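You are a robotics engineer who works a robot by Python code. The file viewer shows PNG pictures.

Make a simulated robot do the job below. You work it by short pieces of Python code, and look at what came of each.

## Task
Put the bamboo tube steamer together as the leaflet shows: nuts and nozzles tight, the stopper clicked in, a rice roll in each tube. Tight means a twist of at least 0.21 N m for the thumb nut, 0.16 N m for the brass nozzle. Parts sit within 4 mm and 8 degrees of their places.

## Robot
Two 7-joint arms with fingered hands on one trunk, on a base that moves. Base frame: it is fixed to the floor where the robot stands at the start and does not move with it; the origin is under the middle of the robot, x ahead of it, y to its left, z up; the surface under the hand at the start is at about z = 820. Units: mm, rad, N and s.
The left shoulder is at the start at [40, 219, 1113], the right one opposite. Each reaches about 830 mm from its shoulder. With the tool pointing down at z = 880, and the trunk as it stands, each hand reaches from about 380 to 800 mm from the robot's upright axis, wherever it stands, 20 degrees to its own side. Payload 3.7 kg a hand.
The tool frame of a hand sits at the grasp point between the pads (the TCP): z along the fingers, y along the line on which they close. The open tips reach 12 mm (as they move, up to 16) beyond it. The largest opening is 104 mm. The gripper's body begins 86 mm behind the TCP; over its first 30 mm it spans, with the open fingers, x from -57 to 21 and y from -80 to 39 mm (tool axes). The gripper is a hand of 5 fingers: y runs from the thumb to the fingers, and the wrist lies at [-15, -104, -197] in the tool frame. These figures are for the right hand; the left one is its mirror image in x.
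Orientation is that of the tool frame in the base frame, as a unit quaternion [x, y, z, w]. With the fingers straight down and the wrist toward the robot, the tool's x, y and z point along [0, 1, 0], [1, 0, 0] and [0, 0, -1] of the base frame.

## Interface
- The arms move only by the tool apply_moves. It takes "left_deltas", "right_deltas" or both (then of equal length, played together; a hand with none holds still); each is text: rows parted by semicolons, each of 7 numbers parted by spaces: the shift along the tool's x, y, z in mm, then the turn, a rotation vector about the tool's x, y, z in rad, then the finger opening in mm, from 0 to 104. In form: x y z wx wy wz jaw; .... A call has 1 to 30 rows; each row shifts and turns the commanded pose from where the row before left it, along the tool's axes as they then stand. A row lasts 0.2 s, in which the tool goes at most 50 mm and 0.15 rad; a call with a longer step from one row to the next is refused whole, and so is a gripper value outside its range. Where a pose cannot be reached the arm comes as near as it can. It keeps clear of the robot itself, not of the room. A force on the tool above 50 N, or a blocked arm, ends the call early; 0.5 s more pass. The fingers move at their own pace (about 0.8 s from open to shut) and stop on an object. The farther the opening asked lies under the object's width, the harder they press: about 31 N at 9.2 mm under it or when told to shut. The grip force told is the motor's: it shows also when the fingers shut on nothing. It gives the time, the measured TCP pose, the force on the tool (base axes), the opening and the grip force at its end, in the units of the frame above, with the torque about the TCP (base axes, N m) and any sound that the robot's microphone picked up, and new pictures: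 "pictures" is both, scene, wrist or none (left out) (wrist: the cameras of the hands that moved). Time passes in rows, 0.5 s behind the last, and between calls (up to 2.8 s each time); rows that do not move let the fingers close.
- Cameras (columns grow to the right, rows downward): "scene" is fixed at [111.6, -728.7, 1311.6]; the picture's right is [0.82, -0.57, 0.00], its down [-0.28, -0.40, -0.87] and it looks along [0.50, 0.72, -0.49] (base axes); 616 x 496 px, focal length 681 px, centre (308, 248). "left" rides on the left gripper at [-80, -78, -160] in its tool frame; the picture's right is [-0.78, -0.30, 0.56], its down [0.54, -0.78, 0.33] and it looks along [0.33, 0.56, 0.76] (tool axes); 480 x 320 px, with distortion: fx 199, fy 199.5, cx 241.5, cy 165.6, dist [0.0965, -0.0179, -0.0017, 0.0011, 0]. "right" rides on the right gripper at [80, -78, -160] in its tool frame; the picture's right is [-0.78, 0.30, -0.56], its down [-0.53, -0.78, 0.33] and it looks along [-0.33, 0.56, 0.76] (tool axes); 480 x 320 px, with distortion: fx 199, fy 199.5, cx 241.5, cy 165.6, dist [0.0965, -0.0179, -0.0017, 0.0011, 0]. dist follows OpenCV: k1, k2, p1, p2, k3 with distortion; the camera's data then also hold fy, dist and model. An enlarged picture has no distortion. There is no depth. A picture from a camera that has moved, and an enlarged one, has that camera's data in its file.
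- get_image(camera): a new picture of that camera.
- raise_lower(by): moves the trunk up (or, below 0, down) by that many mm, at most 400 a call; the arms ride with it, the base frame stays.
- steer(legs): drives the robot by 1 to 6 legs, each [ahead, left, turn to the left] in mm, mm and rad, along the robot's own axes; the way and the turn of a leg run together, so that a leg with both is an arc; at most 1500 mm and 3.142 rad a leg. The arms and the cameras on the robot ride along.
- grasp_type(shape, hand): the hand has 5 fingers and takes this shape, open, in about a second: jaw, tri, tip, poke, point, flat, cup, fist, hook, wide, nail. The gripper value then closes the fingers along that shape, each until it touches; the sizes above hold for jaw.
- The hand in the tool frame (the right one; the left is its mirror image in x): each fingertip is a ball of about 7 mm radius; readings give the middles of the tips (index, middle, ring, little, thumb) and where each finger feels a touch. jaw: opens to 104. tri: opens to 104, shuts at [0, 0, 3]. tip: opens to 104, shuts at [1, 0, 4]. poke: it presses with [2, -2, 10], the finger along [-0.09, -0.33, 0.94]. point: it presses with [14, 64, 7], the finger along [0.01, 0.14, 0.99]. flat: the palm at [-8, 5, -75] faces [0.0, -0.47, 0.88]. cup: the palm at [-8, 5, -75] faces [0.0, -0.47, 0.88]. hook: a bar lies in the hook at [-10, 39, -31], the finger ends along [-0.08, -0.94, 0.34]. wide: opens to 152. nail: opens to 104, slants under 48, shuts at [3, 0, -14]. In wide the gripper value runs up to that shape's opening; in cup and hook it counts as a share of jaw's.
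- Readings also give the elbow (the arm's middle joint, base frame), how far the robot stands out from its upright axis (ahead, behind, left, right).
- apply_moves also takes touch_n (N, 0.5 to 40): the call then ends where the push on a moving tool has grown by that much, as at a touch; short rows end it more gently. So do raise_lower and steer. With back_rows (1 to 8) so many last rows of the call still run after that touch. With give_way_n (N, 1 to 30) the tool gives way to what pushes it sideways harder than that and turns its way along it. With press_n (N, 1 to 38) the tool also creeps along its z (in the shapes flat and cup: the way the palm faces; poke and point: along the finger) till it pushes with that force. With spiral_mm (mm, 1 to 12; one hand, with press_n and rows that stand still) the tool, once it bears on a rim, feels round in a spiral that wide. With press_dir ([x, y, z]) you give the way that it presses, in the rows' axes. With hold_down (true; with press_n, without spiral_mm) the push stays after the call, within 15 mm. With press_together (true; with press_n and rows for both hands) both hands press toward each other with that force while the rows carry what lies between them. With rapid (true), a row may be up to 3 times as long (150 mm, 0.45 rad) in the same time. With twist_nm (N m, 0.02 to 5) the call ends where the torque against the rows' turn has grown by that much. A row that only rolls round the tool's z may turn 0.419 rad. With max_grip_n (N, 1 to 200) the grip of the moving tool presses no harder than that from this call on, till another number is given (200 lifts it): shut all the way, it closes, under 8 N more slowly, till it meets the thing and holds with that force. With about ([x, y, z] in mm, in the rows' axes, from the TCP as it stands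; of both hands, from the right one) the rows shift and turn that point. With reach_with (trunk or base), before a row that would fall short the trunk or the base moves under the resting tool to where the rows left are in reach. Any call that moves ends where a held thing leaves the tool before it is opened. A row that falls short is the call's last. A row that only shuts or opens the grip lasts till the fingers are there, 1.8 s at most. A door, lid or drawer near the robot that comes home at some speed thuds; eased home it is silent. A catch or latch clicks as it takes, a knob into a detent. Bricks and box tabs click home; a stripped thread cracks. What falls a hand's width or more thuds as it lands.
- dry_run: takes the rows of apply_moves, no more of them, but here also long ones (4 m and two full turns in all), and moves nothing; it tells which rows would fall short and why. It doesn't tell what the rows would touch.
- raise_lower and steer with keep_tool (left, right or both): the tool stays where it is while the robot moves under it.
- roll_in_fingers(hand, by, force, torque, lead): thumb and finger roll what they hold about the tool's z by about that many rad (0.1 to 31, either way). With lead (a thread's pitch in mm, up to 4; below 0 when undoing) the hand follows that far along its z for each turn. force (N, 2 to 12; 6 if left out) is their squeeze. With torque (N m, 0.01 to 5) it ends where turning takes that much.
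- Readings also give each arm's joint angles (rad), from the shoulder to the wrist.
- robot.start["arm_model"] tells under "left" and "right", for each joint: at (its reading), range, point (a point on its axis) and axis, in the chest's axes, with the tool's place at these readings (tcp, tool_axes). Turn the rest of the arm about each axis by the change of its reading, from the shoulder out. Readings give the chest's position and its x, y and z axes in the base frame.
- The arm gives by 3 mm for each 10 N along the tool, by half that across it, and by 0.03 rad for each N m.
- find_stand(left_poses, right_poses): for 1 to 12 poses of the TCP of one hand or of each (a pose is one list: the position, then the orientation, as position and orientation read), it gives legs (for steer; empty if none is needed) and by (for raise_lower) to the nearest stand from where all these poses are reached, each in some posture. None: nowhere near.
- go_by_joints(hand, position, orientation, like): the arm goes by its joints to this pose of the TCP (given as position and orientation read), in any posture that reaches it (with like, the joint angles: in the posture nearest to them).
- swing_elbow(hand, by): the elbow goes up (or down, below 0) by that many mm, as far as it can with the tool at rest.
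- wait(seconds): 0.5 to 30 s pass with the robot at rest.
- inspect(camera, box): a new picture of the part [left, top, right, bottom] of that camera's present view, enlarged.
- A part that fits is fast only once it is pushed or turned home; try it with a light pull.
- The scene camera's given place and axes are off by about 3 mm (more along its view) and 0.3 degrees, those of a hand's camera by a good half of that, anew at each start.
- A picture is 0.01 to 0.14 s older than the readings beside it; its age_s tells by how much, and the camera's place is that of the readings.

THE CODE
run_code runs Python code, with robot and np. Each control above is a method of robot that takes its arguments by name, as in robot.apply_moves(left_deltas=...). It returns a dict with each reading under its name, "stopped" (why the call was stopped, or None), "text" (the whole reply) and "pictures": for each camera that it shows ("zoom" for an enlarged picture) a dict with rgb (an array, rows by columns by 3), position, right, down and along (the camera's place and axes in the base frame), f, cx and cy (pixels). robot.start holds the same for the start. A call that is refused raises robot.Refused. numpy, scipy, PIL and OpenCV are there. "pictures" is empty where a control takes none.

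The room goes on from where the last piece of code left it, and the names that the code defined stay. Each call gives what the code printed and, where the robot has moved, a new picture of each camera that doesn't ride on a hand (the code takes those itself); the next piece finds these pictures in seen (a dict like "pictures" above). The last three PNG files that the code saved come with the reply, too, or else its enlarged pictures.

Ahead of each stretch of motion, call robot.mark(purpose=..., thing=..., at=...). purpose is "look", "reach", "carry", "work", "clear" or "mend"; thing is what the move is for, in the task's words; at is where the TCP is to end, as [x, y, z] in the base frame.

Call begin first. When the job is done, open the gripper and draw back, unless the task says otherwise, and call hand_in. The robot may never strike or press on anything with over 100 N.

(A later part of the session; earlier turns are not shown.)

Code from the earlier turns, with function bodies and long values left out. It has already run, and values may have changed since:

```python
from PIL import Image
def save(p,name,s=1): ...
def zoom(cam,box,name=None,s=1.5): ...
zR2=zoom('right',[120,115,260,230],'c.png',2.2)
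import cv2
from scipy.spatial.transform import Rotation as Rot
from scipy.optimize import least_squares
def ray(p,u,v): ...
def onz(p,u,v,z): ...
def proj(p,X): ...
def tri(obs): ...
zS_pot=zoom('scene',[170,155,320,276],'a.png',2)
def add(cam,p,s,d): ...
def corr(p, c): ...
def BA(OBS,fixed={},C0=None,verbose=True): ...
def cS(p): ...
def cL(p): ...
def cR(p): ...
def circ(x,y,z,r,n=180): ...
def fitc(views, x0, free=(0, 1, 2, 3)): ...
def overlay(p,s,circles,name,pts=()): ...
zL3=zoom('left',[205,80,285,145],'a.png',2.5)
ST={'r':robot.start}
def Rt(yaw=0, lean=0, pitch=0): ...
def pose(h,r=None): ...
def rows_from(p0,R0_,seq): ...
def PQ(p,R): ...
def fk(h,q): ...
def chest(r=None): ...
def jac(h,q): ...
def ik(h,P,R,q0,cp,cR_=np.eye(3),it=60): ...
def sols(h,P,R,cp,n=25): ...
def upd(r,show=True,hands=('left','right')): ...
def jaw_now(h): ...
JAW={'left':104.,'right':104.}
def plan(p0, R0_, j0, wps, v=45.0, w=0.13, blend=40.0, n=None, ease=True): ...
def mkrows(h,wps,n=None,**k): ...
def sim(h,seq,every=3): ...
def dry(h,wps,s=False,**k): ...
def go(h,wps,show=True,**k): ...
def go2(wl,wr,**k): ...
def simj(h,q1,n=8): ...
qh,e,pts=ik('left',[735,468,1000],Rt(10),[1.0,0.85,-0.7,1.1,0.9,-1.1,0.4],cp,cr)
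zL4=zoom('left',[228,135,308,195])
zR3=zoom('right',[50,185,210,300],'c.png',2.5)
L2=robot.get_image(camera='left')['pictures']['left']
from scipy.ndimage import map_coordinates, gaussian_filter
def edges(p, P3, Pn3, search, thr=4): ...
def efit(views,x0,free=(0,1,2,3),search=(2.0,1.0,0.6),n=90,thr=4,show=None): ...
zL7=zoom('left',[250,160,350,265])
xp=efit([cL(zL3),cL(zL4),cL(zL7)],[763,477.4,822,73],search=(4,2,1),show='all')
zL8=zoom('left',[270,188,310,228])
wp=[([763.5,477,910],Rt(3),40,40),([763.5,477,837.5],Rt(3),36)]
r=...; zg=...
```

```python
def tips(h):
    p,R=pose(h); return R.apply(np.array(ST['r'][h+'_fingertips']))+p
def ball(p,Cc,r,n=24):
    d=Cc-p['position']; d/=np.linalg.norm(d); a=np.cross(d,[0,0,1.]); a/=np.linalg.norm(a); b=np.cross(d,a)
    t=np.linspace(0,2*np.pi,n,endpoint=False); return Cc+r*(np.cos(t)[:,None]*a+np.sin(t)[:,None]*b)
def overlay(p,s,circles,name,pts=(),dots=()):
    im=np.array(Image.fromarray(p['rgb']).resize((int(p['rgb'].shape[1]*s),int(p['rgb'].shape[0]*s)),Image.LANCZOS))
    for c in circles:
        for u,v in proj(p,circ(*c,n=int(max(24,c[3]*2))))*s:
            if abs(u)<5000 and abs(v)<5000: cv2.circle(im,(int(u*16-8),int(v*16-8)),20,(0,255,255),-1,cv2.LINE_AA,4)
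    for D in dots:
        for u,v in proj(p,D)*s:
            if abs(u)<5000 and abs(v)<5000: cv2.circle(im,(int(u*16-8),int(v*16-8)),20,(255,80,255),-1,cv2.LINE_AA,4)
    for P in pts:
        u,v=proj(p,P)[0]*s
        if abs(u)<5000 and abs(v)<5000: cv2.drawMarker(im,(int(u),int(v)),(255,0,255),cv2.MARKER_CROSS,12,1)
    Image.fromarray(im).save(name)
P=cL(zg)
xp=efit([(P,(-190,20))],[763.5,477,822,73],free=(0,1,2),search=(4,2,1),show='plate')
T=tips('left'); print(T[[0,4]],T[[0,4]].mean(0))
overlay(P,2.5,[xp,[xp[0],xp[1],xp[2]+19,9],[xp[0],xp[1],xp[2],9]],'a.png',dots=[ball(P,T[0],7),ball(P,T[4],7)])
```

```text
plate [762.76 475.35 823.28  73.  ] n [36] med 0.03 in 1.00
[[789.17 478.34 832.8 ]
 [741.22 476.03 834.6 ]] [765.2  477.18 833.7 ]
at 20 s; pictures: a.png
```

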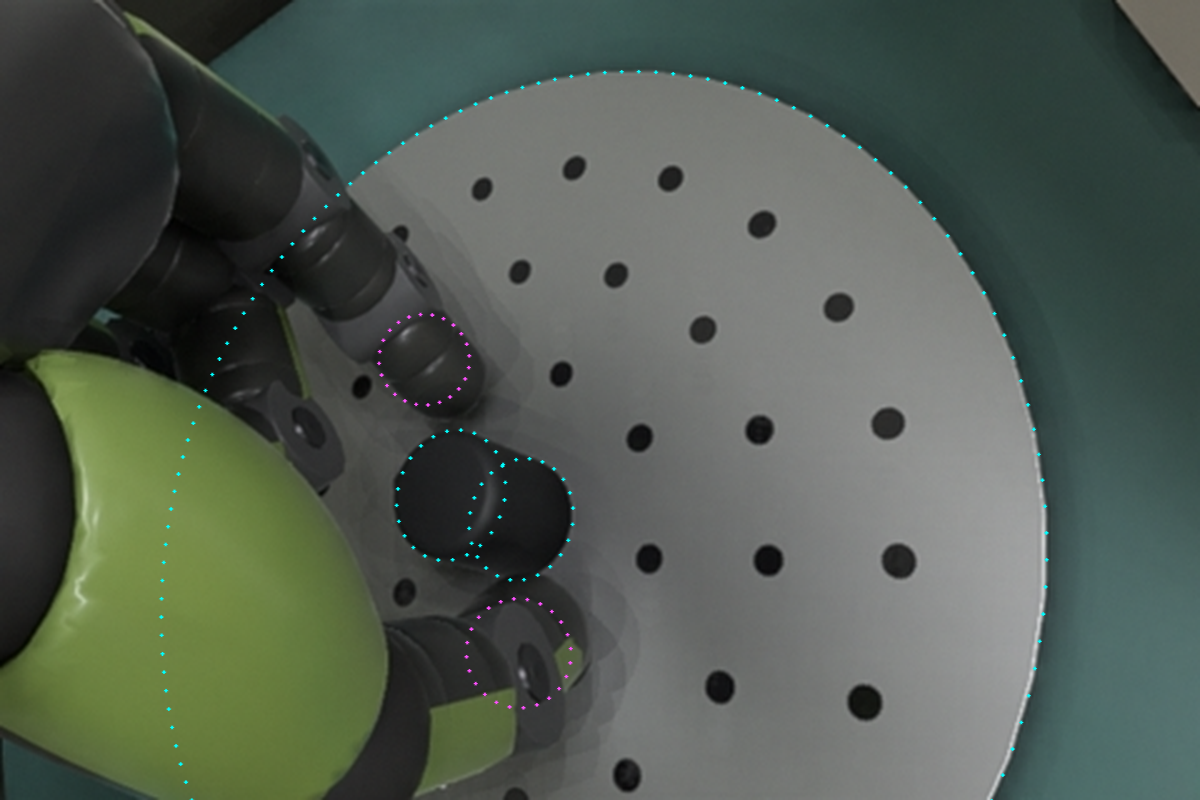

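```python
def step(h,d=(0,0,0),jaw=None,w=(0,0,0),n=1,show=True,still=0,**k):
    # shift d and turn w (base axes) in n equal rows
    p,R=pose(h); dl=R.inv().apply(np.array(d,float))/n; wl=R.inv().apply(np.array(w,float))/n
    j=JAW[h] if jaw is None else jaw
    rows=['%.3f %.3f %.3f %.5f %.5f %.5f %.1f'%(*dl,*wl,j)]*n+['0 0 0 0 0 0 %.1f'%j]*still
    r=robot.apply_moves(**{h+'_deltas':'; '.join(rows)},**k); JAW[h]=j
    return upd(r,show,(h,))
robot.mark(purpose='reach',thing='perforated plate',at=[763.5,476.5,837])
r=step('left',(-1.8,-0.7,0),jaw=0,still=3,max_grip_n=16); print(r['left_fingertips'])
zg2=zoom('left',[200,130,330,250],'a.png',2.5)
```

```text
left p [762.  476.4 836.7] yaw 3.0 z [-0. -0. -1.] F [-0.7, -0.7, 1.2] T [0.01, 0.0, 0.01] w 13.0 g 15.8 elb [375.7, 405.6, 1074.3] q [0.874, 0.766, -0.63, 0.752, 1.086, -0.841, -0.225]
  * left_mean force : [0.09, -0.12, 0.24]
  * left_touch : [[-1.3, 8.1, 4.0], None, None, None, [0.8, -9.0, 2.8]]
  * right_mean force : [-0.02, 0.08, 0.06]
  * left joints allow a turn about the tool's z of : [0.175, -1.396]
  t 21.8 chest [145.1, -22.0, 1214.4]
[[-1.7, 11.9, 4.2], [9.2, -3.0, -48.4], [24.8, -6.6, -57.2], [36.8, -8.2, -64.8], [0.2, -14.4, 2.6]]
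at 22 s; pictures: scene, a.png
```

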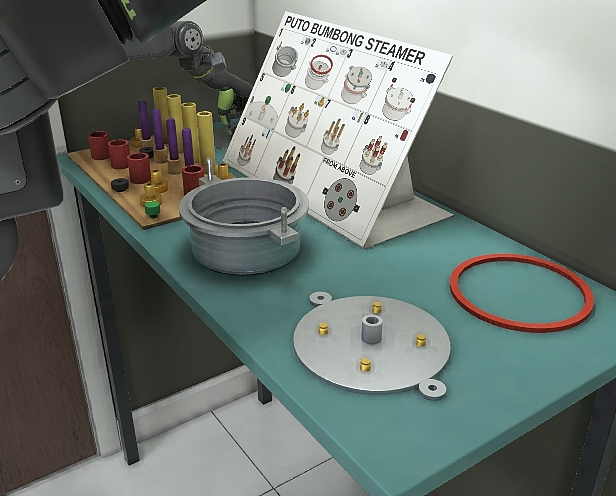

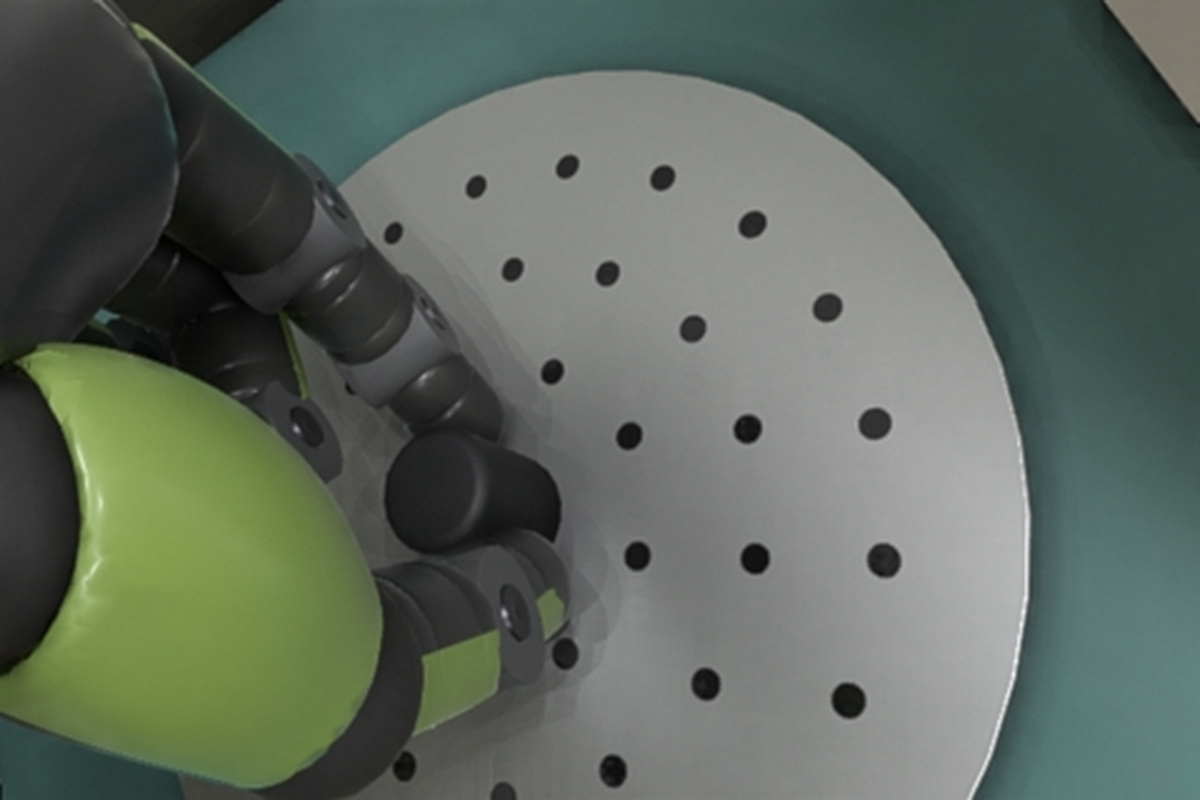

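```python
wl=[([760,477,1000],Rt(3),0,45),([615,440,1005],Rt(-5),0,90),([536.4,50.3,985],Rt(-25),0,40),([536.4,50.3,945],Rt(-25),0)]
wr=[([585,-190,1180],Rt(28),104)]
dry('left',wl,s=True,v=42); dry('right',wr,s=True)
```

```text
19 rows: every row is in reach
   0 [762. 476. 853.] e0.0 elb [ 375.  410. 1080.] [ 0.89  0.78 -0.63  0.78  1.08 -0.87 -0.2 ]
   3 [759. 477. 968.] e0.0 elb [ 369.  435. 1119.] [ 1.02  0.9  -0.63  0.99  1.06 -1.12 -0.07]
   6 [ 658.  447. 1003.] e0.1 elb [ 267.  493. 1144.] [ 0.7   1.26 -0.51  1.57  1.25 -1.14  0.12]
   9 [ 596.  345. 1000.] e0.0 elb [ 233.  506. 1169.] [ 0.54  1.4  -0.5   2.01  1.22 -1.07  0.4 ]
   12 [572. 225. 994.] e0.0 elb [ 286.  477. 1110.] [ 0.66  1.13 -0.59  2.24  0.99 -1.33  0.61]
   15 [547. 105. 988.] e0.0 elb [ 363.  405. 1057.] [ 0.79  0.77 -0.8   2.34  0.78 -1.6   0.77]
   18 [536.  50. 945.] e0.0 elb [ 374.  367. 1027.] [ 0.75  0.63 -0.96  2.3   0.59 -1.58  0.8 ]
7 rows: every row is in reach
   0 [ 568.   -5. 1212.] e0.0 elb [ 470. -308. 1336.] [ 1.96  0.26 -1.33  1.82 -1.77  1.78 -1.67]
   3 [ 578. -113. 1193.] e0.0 elb [ 432. -428. 1288.] [ 1.83  0.68 -1.25  2.03 -1.74  1.6  -2.1 ]
   6 [ 585. -190. 1180.] e0.0 elb [ 380. -490. 1254.] [ 1.73  0.95 -1.18  2.03 -1.63  1.46 -2.52]
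at 22 s; pictures: scene
```

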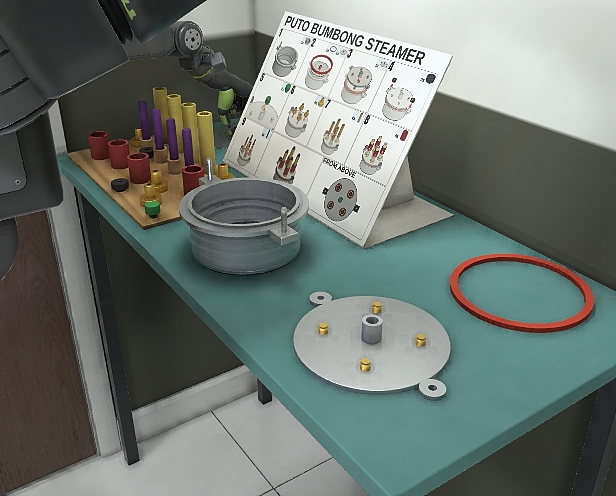

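```python
robot.mark(purpose='carry',thing='perforated plate',at=[536.4,50.3,880])
r=go2(wl,wr,v=42); print(r['left_fingertips'])
zp1=zoom('left',[200,100,400,290],'a.png',2.5)
zp2=zoom('scene',[150,60,330,280],'b.png',2)
R2=robot.get_image(camera='right')['pictures']['right']; save(R2,'c.png',2)
```

```text
left p [535.   51.6 943. ] yaw -25.0 z [ 0.  0. -1.] F [-0.7, 0.8, 0.3] T [-0.01, 0.0, 0.0] w 10.7 g 16.3 elb [376.7, 371.0, 1032.3] q [0.777, 0.648, -0.993, 2.307, 0.6, -1.567, 0.836]
right p [ 583.9 -191.6 1180. ] yaw 28.0 z [-0. -0. -1.] F [-0.7, -0.1, 0.1] T [0.01, 0.0, -0.01] w 103.7 g 0.2 elb [374.7, -489.8, 1259.3] q [1.763, 0.948, -1.206, 2.028, -1.611, 1.461, -2.517]
  * left_touch : [[-0.4, 9.6, 3.5], None, None, None, [0.8, -8.3, 2.8]]
  * left joints allow a turn about the tool's z of : [4.014, -0.524]
  * right joints allow a turn about the tool's z of : [5.934, -0.349]
  t 26.8 chest [143.9, -25.6, 1212.7]
[[-1.7, 11.9, 4.2], [7.9, -2.4, -57.3], [24.8, -4.0, -66.3], [36.9, -6.0, -70.7], [-1.3, -13.5, 3.4]]
at 27 s; pictures: scene, a.png, b.png, c.png
```

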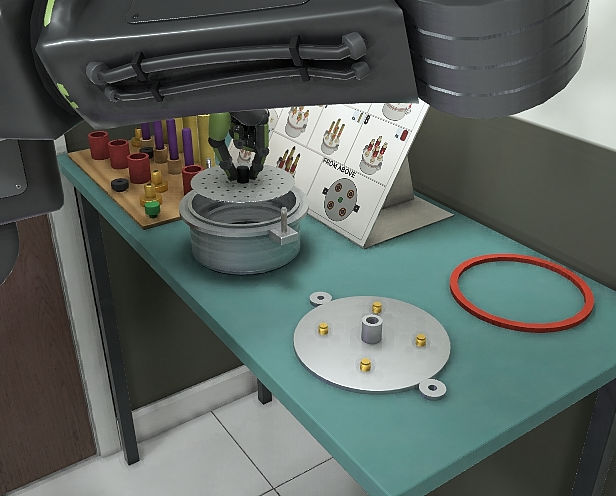

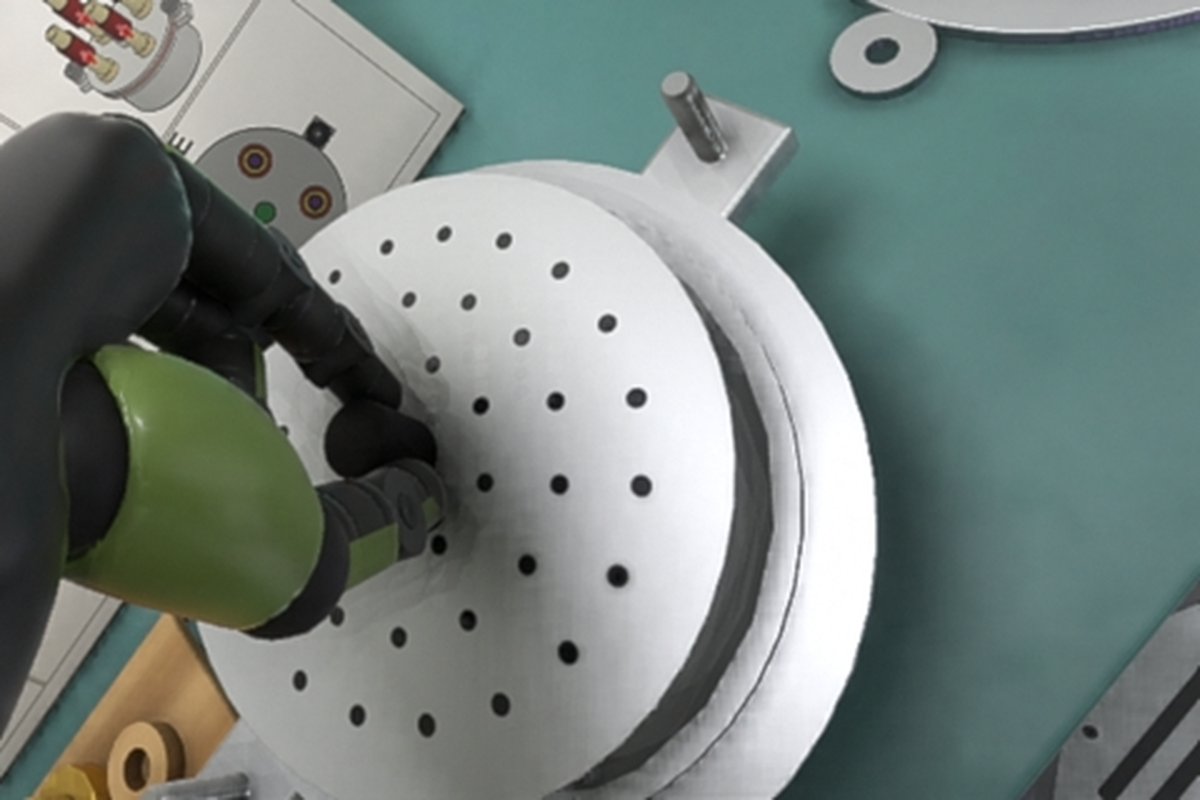

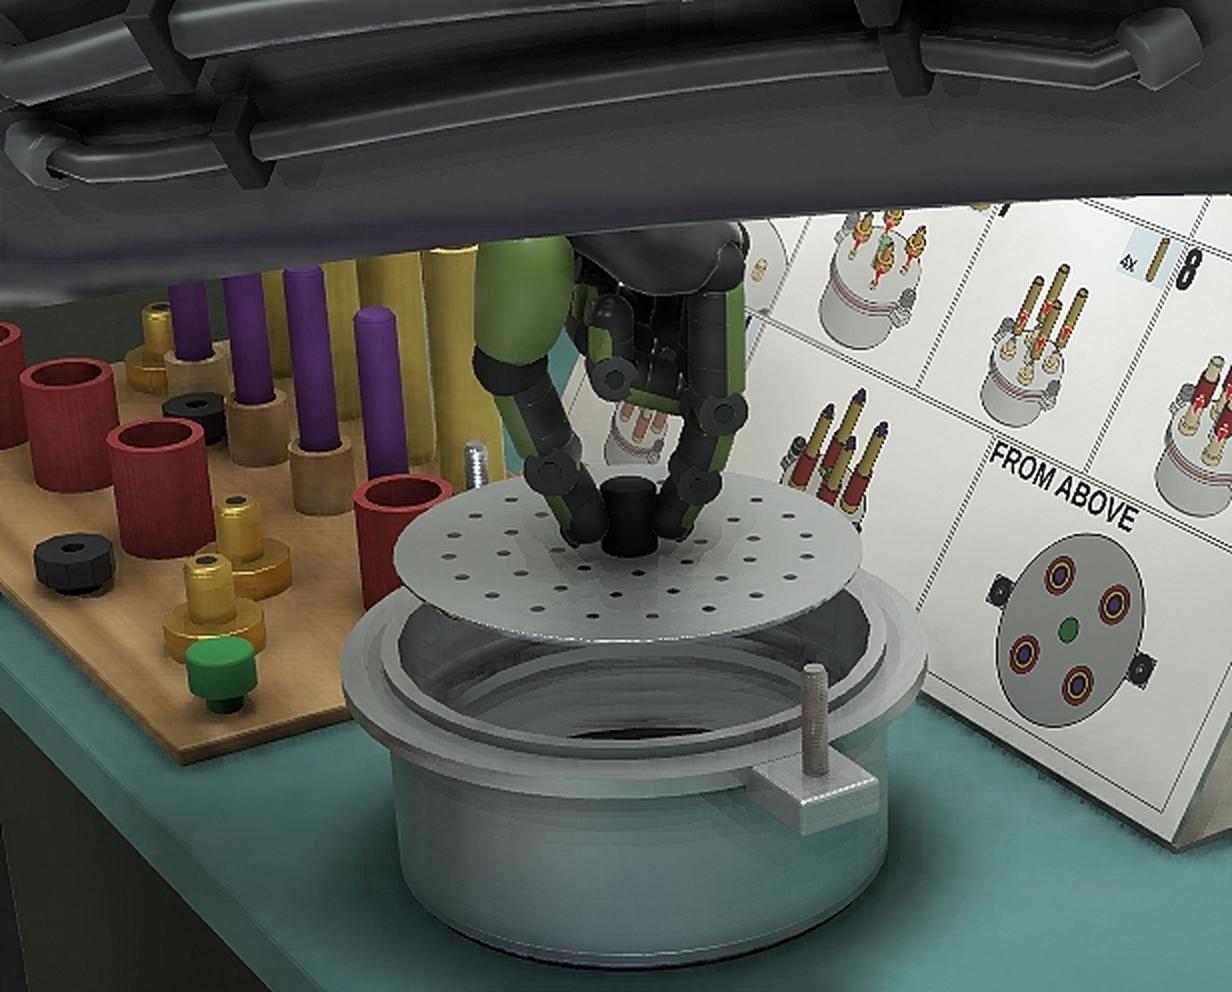

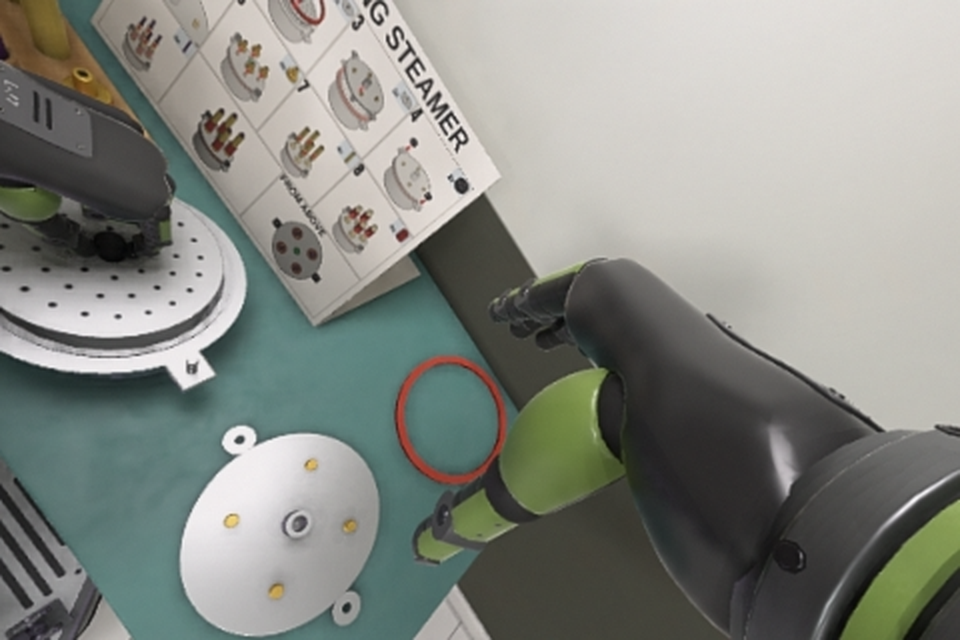

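```python
def mfit(items,x0,search=(2.0,1.0,0.6),thr=4,prior=None,show=None,step=1e-3):
    # items: list of (picture, fn(x)->3D curve function of t, t array); x0 params
    x=np.array(x0,float); x00=x.copy()
    for S in search:
        data=[]
        for p,fn,tt in items:
            pp=p(x) if callable(p) else p
            e=edges(pp,fn(x,tt),fn(x,tt+step),S,thr)
            if e: data.append((p,fn,tt[[k[0] for k in e]],np.array([k[1] for k in e]),np.array([k[2] for k in e]),np.array([k[3] for k in e])))
        def res(y,split=False):
            r=[((proj(p(y) if callable(p) else p,fn(y,tt))-q)*nn).sum(1)/sc for p,fn,tt,q,nn,sc in data]
            if split: return r
            if prior is not None: r.append((y-x00)/np.array(prior)*0.1)
            return np.concatenate(r)
        s=least_squares(res,x,loss='soft_l1' if S>1.5 else 'cauchy',f_scale=0.25*S,x_scale='jac'); x=s.x
    if show is not None: print(show,x,[(len(r),round(float(np.median(np.abs(r))),2)) for r in res(x,True)])
    return x
def arc(a=0,b=360,n=None): return np.radians(np.linspace(a,b,n or max(10,int((b-a)/4))))
def C3(c,r,t,tilt=(0,0),dz=0,off=(0,0)):
    P=np.stack([off[0]+r*np.cos(t),off[1]+r*np.sin(t),np.full(len(t),float(dz))],1)
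    if tilt[0] or tilt[1]: P=Rot.from_rotvec([np.radians(tilt[0]),np.radians(tilt[1]),0]).apply(P)
    return P+np.array(c[:3])
# pot: flange top edge in scene, right views
for nm,p in (('S',cS(zS_pot)),('R2',cR(zR2)),('R3',cR(zR3))):
    efit([p],[536.4,50.2,895,93],free=(0,1,2) if nm!='S' else (0,1,2),show='flange '+nm)
    efit([p],[536.4,50.2,899,75],free=(0,1,3),show='lipin '+nm)
xf=efit([cS(zS_pot),cR(zR2),cR(zR3)],[536.4,50.2,895,93],show='flange')
efit([(cS(zS_pot),(150,330)),(cR(zR2),(150,250))],[536.4,50.2,899,80],show='lipout')
zp3=zoom('right',[0,80,140,200])
zp4=zoom('scene',[175,150,315,262])
overlay(cS(zp4),2,[xf,[536.4,50.2,899,75],[535,51,928,73]],'a.png')
overlay(cR(zp3),2.5,[xf,[536.4,50.2,899,75],[535,51,928,73]],'b.png')
overlay(cL(zp1),2.5,[xf,[536.4,50.2,899,75],[535,51,928,73]],'c.png')
```

```text
flange S [538.43  53.78 892.63  93.  ] n [84] med 0.06 in 0.99
lipin S [535.98  49.32 899.    74.14] n [88] med 0.09 in 0.94
flange R2 [536.27  49.92 894.8   93.  ] n [85] med 0.07 in 0.96
lipin R2 [536.18  49.98 899.    74.43] n [84] med 0.13 in 0.85
flange R3 [536.89  50.48 895.62  93.  ] n [82] med 0.06 in 1.00
lipin R3 [536.95  50.47 899.    74.58] n [90] med 0.15 in 0.83
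flange [537.    50.27 894.13  93.26] n [60, 86, 82] med 0.14 in 0.70
lipout [536.18  49.8  898.75  79.61] n [44, 25] med 0.04 in 0.99
at 27 s; pictures: a.png, b.png, c.png
```

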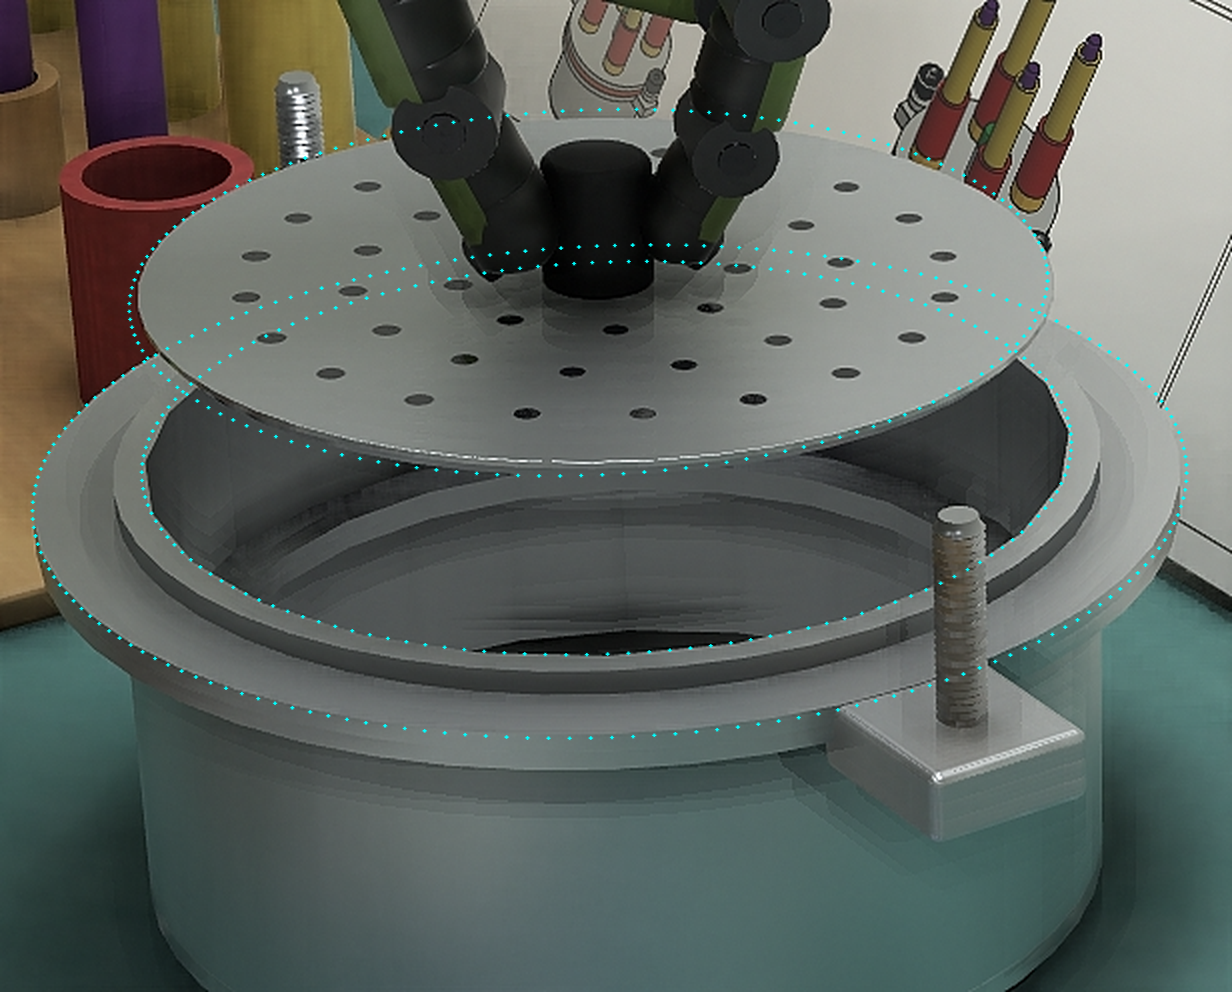

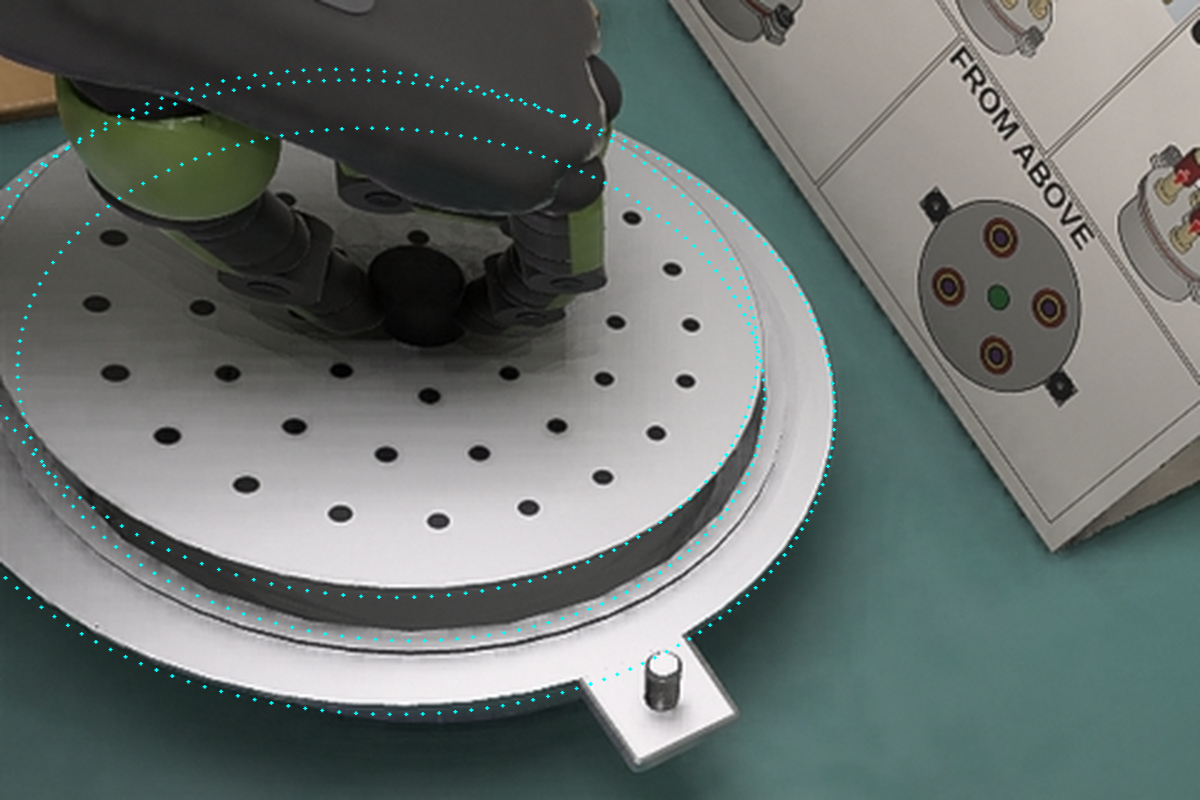

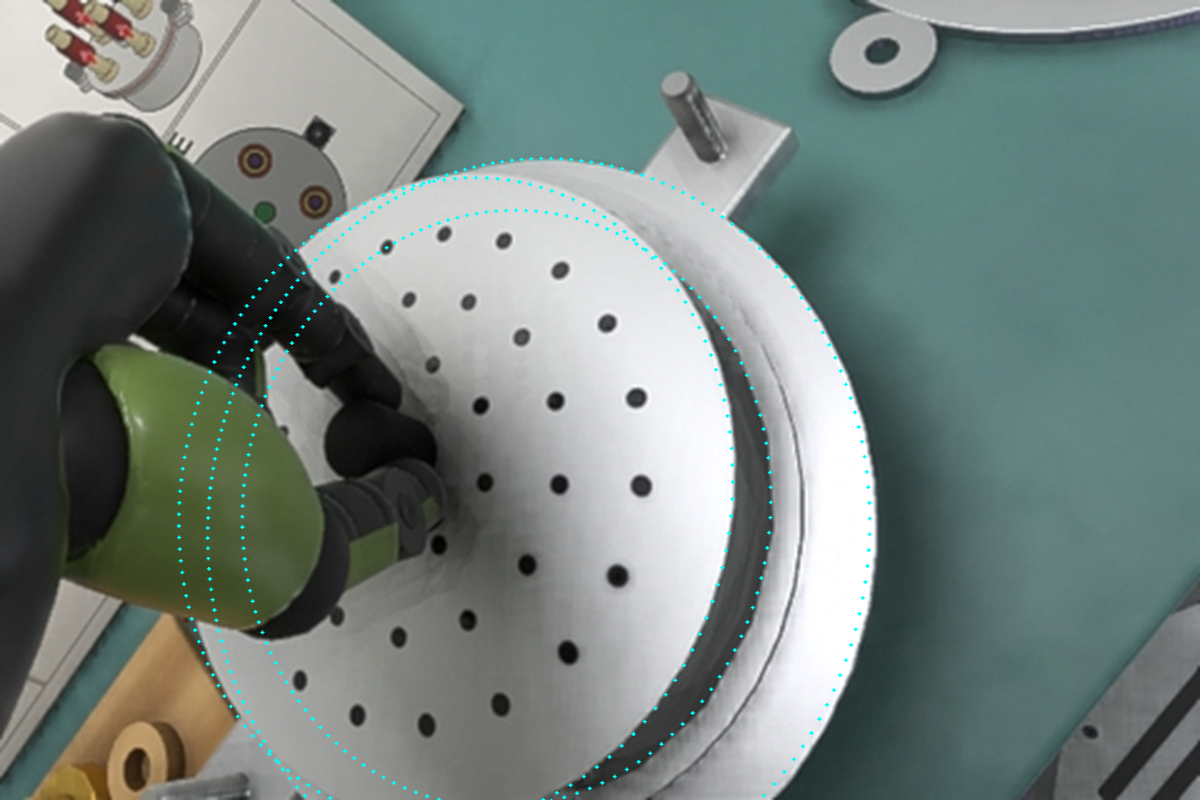

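```python
POT=np.array([536.3,50.1,895.0]); RF=92.8
def shifted(p,d):
    q=dict(p); q['position']=p['position']+np.array(d[:3]); return q
def reg(p,items,prior=(2,2,2),show='reg',search=(3,1.5,0.7)):
    d=mfit([((lambda x:shifted(p,x)),fn,tt) for fn,tt in items],[0,0,0.],search=search,prior=prior,show=show)
    return shifted(p,d)
fl=lambda x,t:C3(POT,RF,t); li=lambda x,t:C3(POT,74.4,t,dz=4)
vS=reg(cS(zp4),[(fl,arc(140,255)),(fl,arc(285,350)),(li,arc(150,330))],prior=(4,4,4))
vR=reg(cR(zp3),[(fl,arc(180,258)),(fl,arc(282,400)),(li,arc(200,340))])
vL=reg(cL(zp1),[(fl,arc(150,258)),(fl,arc(282,305)),(li,arc(160,260))])
pl=lambda x,t:C3(x,x[5],t,tilt=x[3:5])
xpl=mfit([(vS,pl,arc(90,380)),(vR,pl,arc(200,350)),(vL,pl,arc(90,340))],[535.5,51.5,928,0,0,72.5],search=(3,1.5,0.7),show='plate')
for v,a in ((vS,arc(90,380)),(vL,arc(90,340))):
    mfit([(v,pl,a)],xpl,prior=[3,3,3,3,3,.01],search=(1,0.7),show='single')
overlay(vS,2,[],'a.png',dots=[pl(xpl,arc()),fl(0,arc())]);overlay(vL,2.5,[],'b.png',dots=[pl(xpl,arc()),fl(0,arc())])
```

```text
reg [-1.09 -1.93  1.4 ] [(26, 0.05), (15, 0.08), (44, 0.08)]
reg [-1.53 -1.48 -0.67] [(16, 0.04), (29, 0.06), (34, 0.13)]
reg [ 1.31 -0.16 -0.81] [(20, 0.06), (10, 0.06), (24, 0.19)]
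plate [535.48  49.55 929.11  -0.47   1.57  72.72] [(68, 0.05), (37, 0.06), (49, 0.1)]
single [534.67  47.96 929.87  -0.54   1.63  72.72] [(69, 0.05)]
single [535.85  49.46 928.26  -0.31   1.08  72.72] [(50, 0.08)]
at 27 s; pictures: a.png, b.png
```

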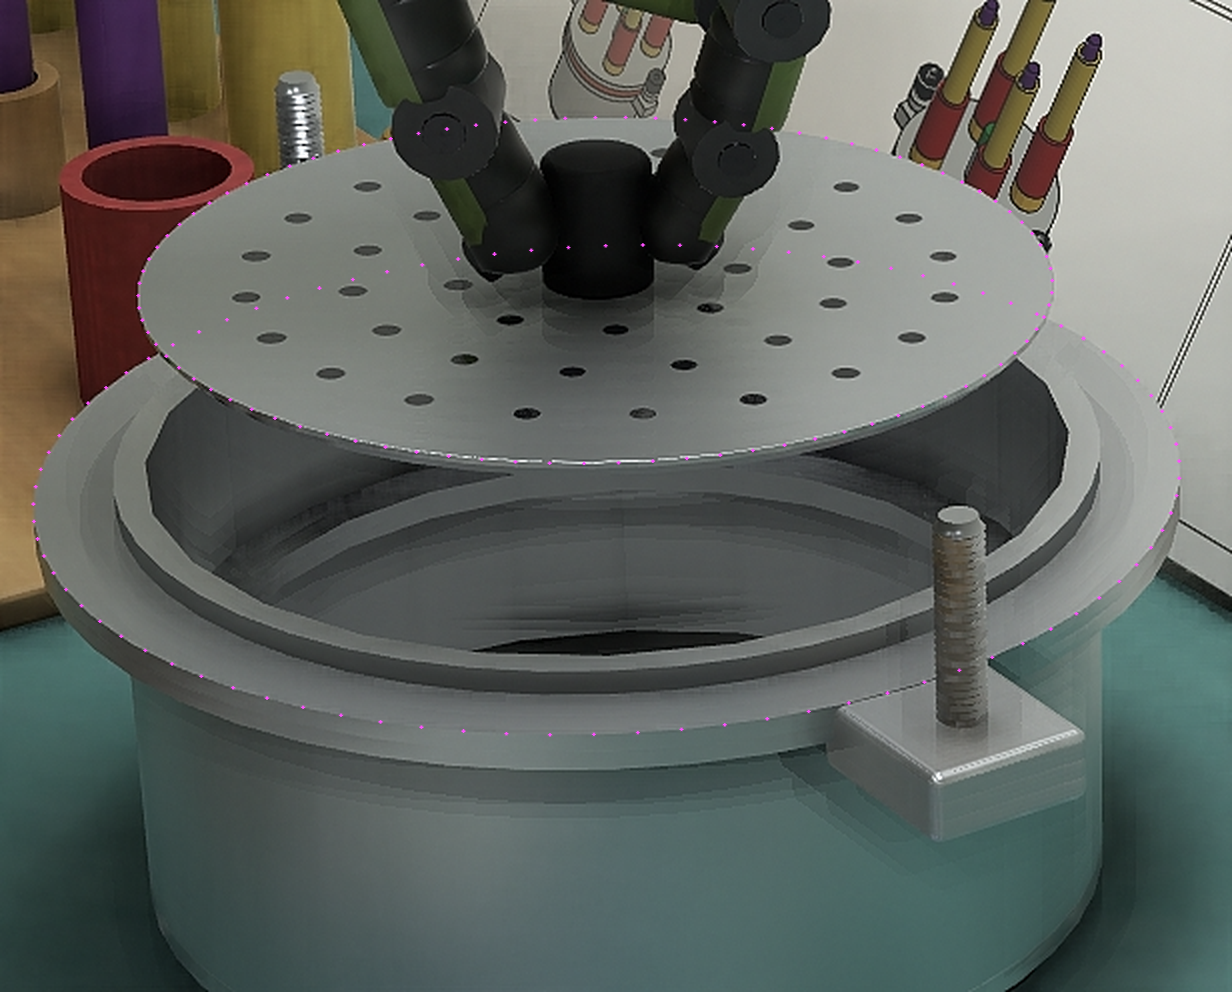

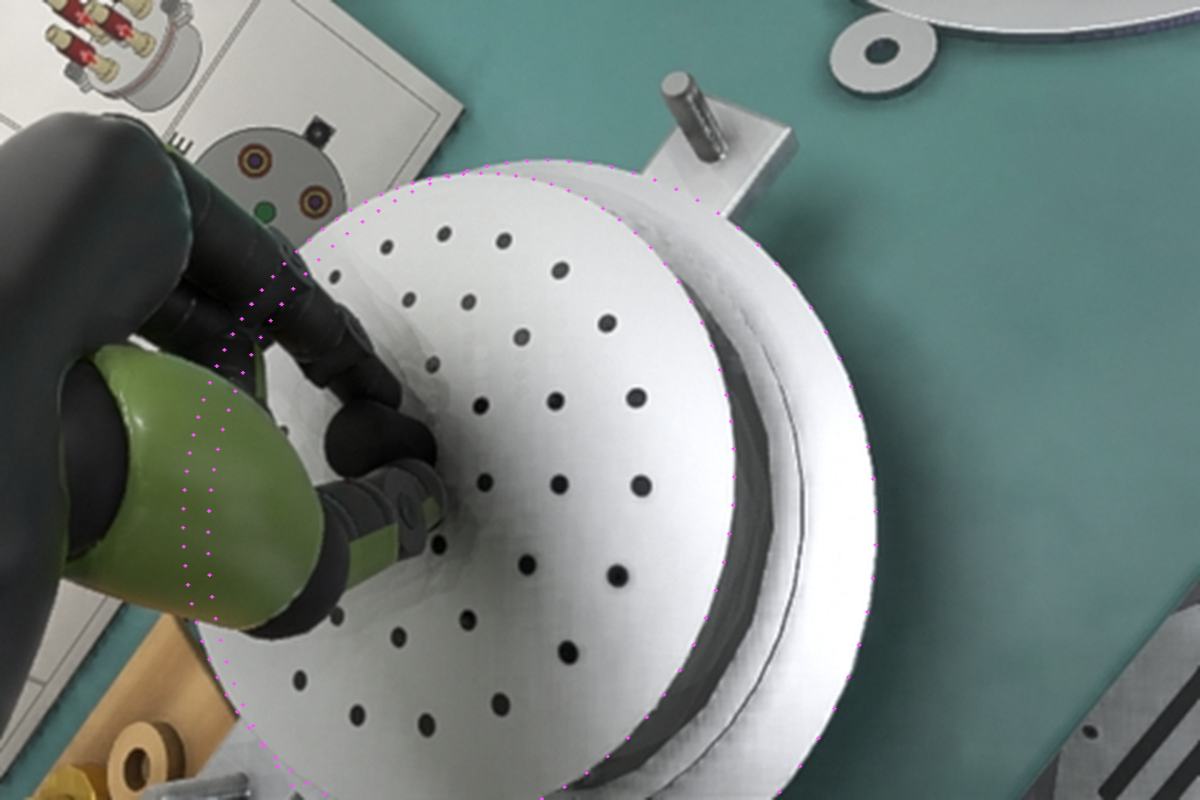

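```python
def rel(h,steps,show=True,**k):
    # steps: list of (d base axes, w base axes, jaw)
    p,R=pose(h); seq=[]; P=p.copy(); Q=R
    for s in steps:
        d=s[0]; w=s[1] if len(s)>1 and s[1] is not None else (0,0,0); j=s[2] if len(s)>2 else (seq[-1][2] if seq else JAW[h])
        P=P+np.array(d,float); Q=Rot.from_rotvec(w)*Q; seq.append((P,Q,j))
    r=robot.apply_moves(**{h+'_deltas':rows_from(p,R,seq)},**k); JAW[h]=seq[-1][2]
    return upd(r,show,(h,))
robot.mark(purpose='carry',thing='perforated plate',at=[536.4,50.3,879])
r=rel('left',[((0.8,0.6,-10),np.radians([0.4,-1.3,0]))]+[((0,0,-5),)]*12,touch_n=3)
zp4=zoom('scene',[175,150,315,262],'a.png',2); zp1=zoom('left',[200,100,400,290],'b.png',2.5)
```

```text
STOPPED: stopped in row 13 (left hand): the force on the tool changed by as much as was asked; the commanded pose now lies on the row's line, as far along as the tool got
left p [537.   51.7 882.4] yaw -25.3 z [ 0.03  0.01 -1.  ] F [0.0, 0.1, -0.4] T [0.04, 0.0, 0.0] w 10.7 g 15.8 elb [347.1, 375.2, 1010.4] q [0.644, 0.67, -1.07, 2.234, 0.415, -1.395, 0.813]
  * left_touch : [[0.2, 8.1, 4.9], None, None, None, [0.2, -9.4, 3.3]]
  * left joints allow a turn about the tool's z of : [4.014, -0.698]
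  * stopped in row 13 (left hand) : the force on the tool changed by as much as was asked; the commanded pose now lies on the row's line, as far along as the tool got
  t 30.2 chest [144.0, -25.7, 1212.7]
at 30 s; pictures: scene, a.png, b.png
```

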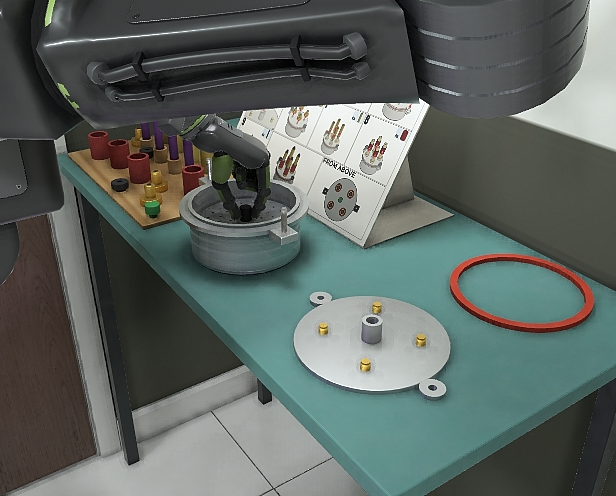

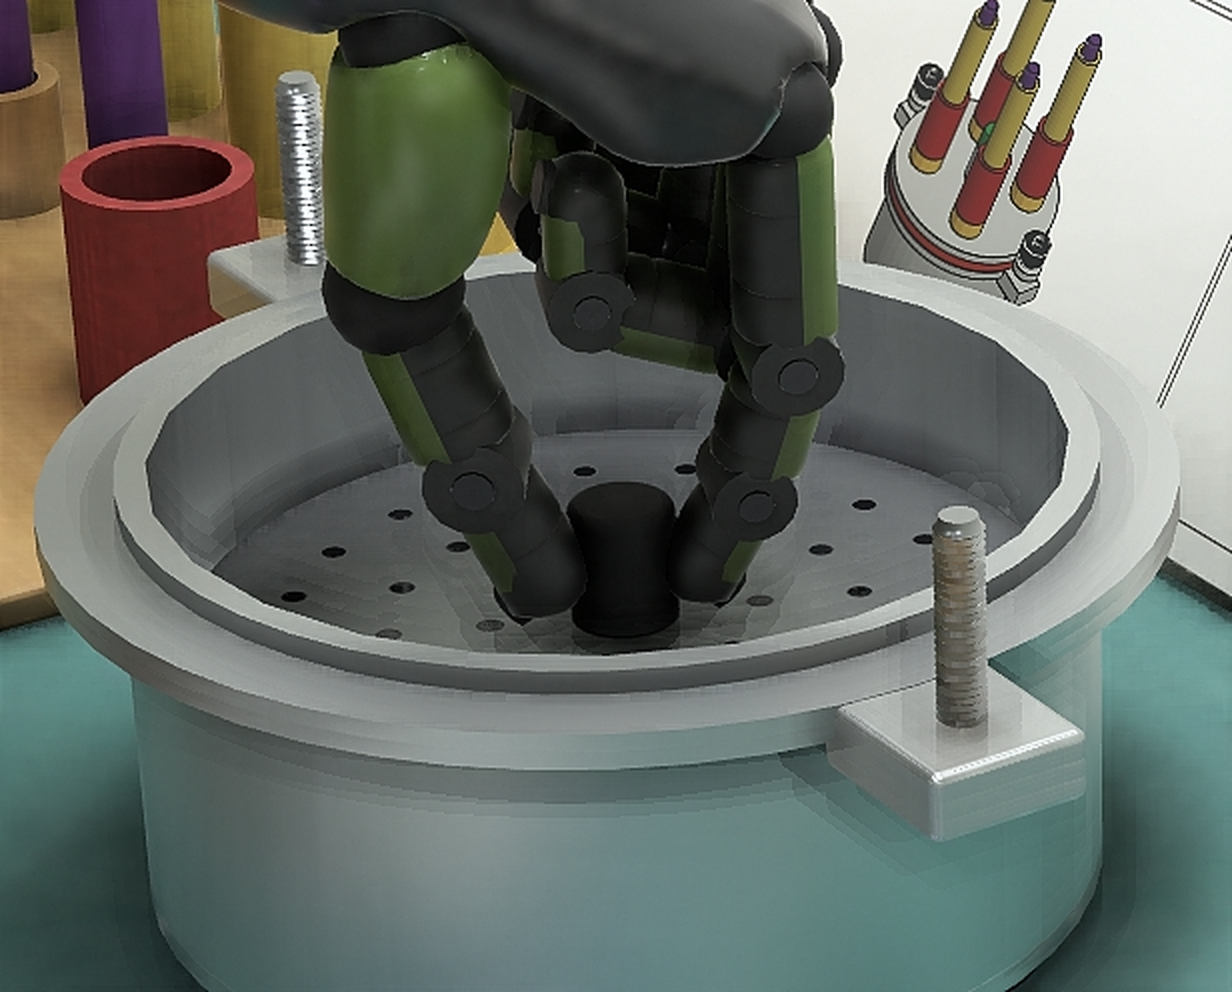

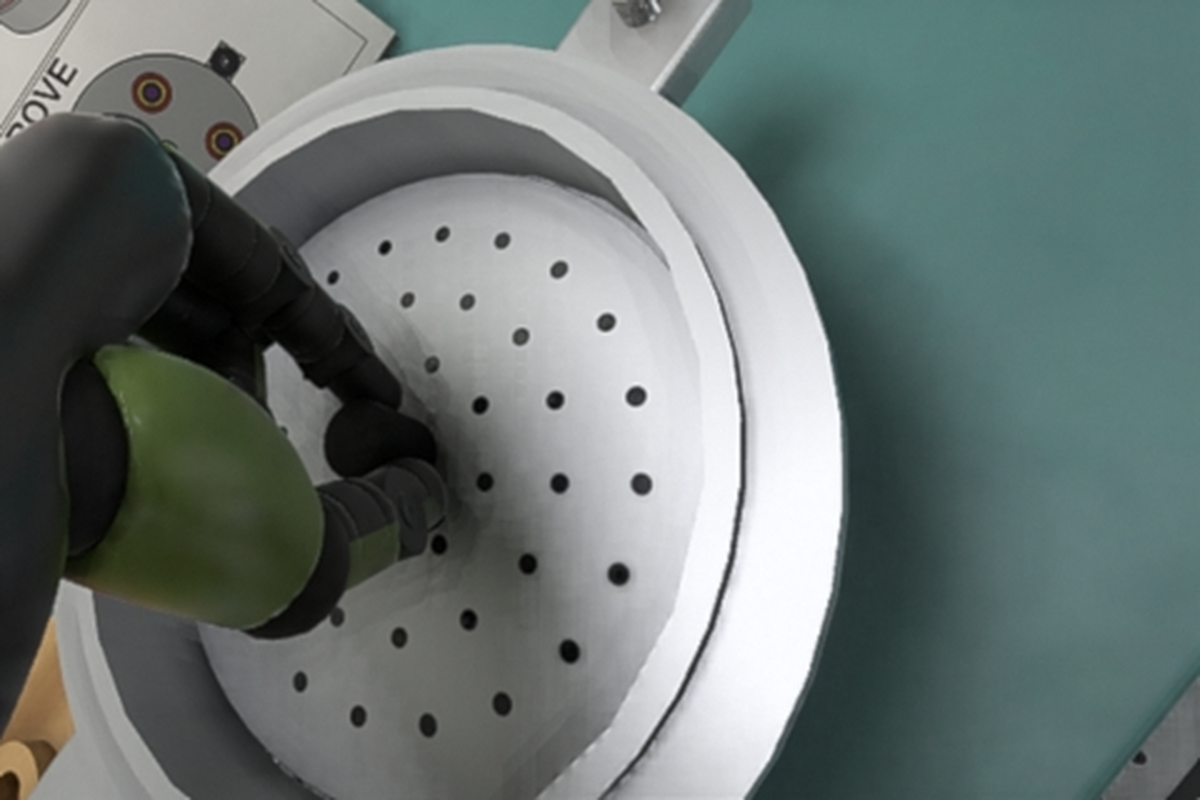

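```python
pH,RH=pose('left'); print(ST['r']['left_fingertips'])
zh1=zoom('scene',[165,105,305,218]); zh2=zoom('right',[0,30,130,150])
def toolgrid(p,s,name,pH,RH,xs=(0,),ys=range(-80,61,20),zs=range(-140,21,20)):
    im=np.array(Image.fromarray(p['rgb']).resize((int(p['rgb'].shape[1]*s),int(p['rgb'].shape[0]*s)),Image.LANCZOS))
    im=(255*(im/255.)**0.6).astype(np.uint8)
    for x in xs:
        for y in ys:
            for z in zs:
                u,v=proj(p,RH.apply([x,y,z])+pH)[0]*s
                cv2.circle(im,(int(u),int(v)),2,(0,255,255),-1); cv2.putText(im,'%d,%d'%(y,z),(int(u)+3,int(v)-3),0,0.35,(255,255,0),1)
    Image.fromarray(im).save(name)
toolgrid(cS(zh1),2,'a.png',pH,RH)
def bright(p,name,s,g=0.6):
    im=Image.fromarray((255*(p['rgb']/255.)**g).astype(np.uint8)); im.resize((int(im.width*s),int(im.height*s)),Image.LANCZOS).save(name)
bright(zh2,'b.png',2.5)
zh3=zoom('left',[150,115,300,265]); bright(zh3,'c.png',2.5)
```

```text
[[-1.7, 11.9, 4.2], [7.9, -2.4, -57.3], [24.8, -4.0, -66.3], [36.9, -6.0, -70.7], [-1.3, -13.5, 3.4]]
at 30 s; pictures: a.png, b.png, c.png
```

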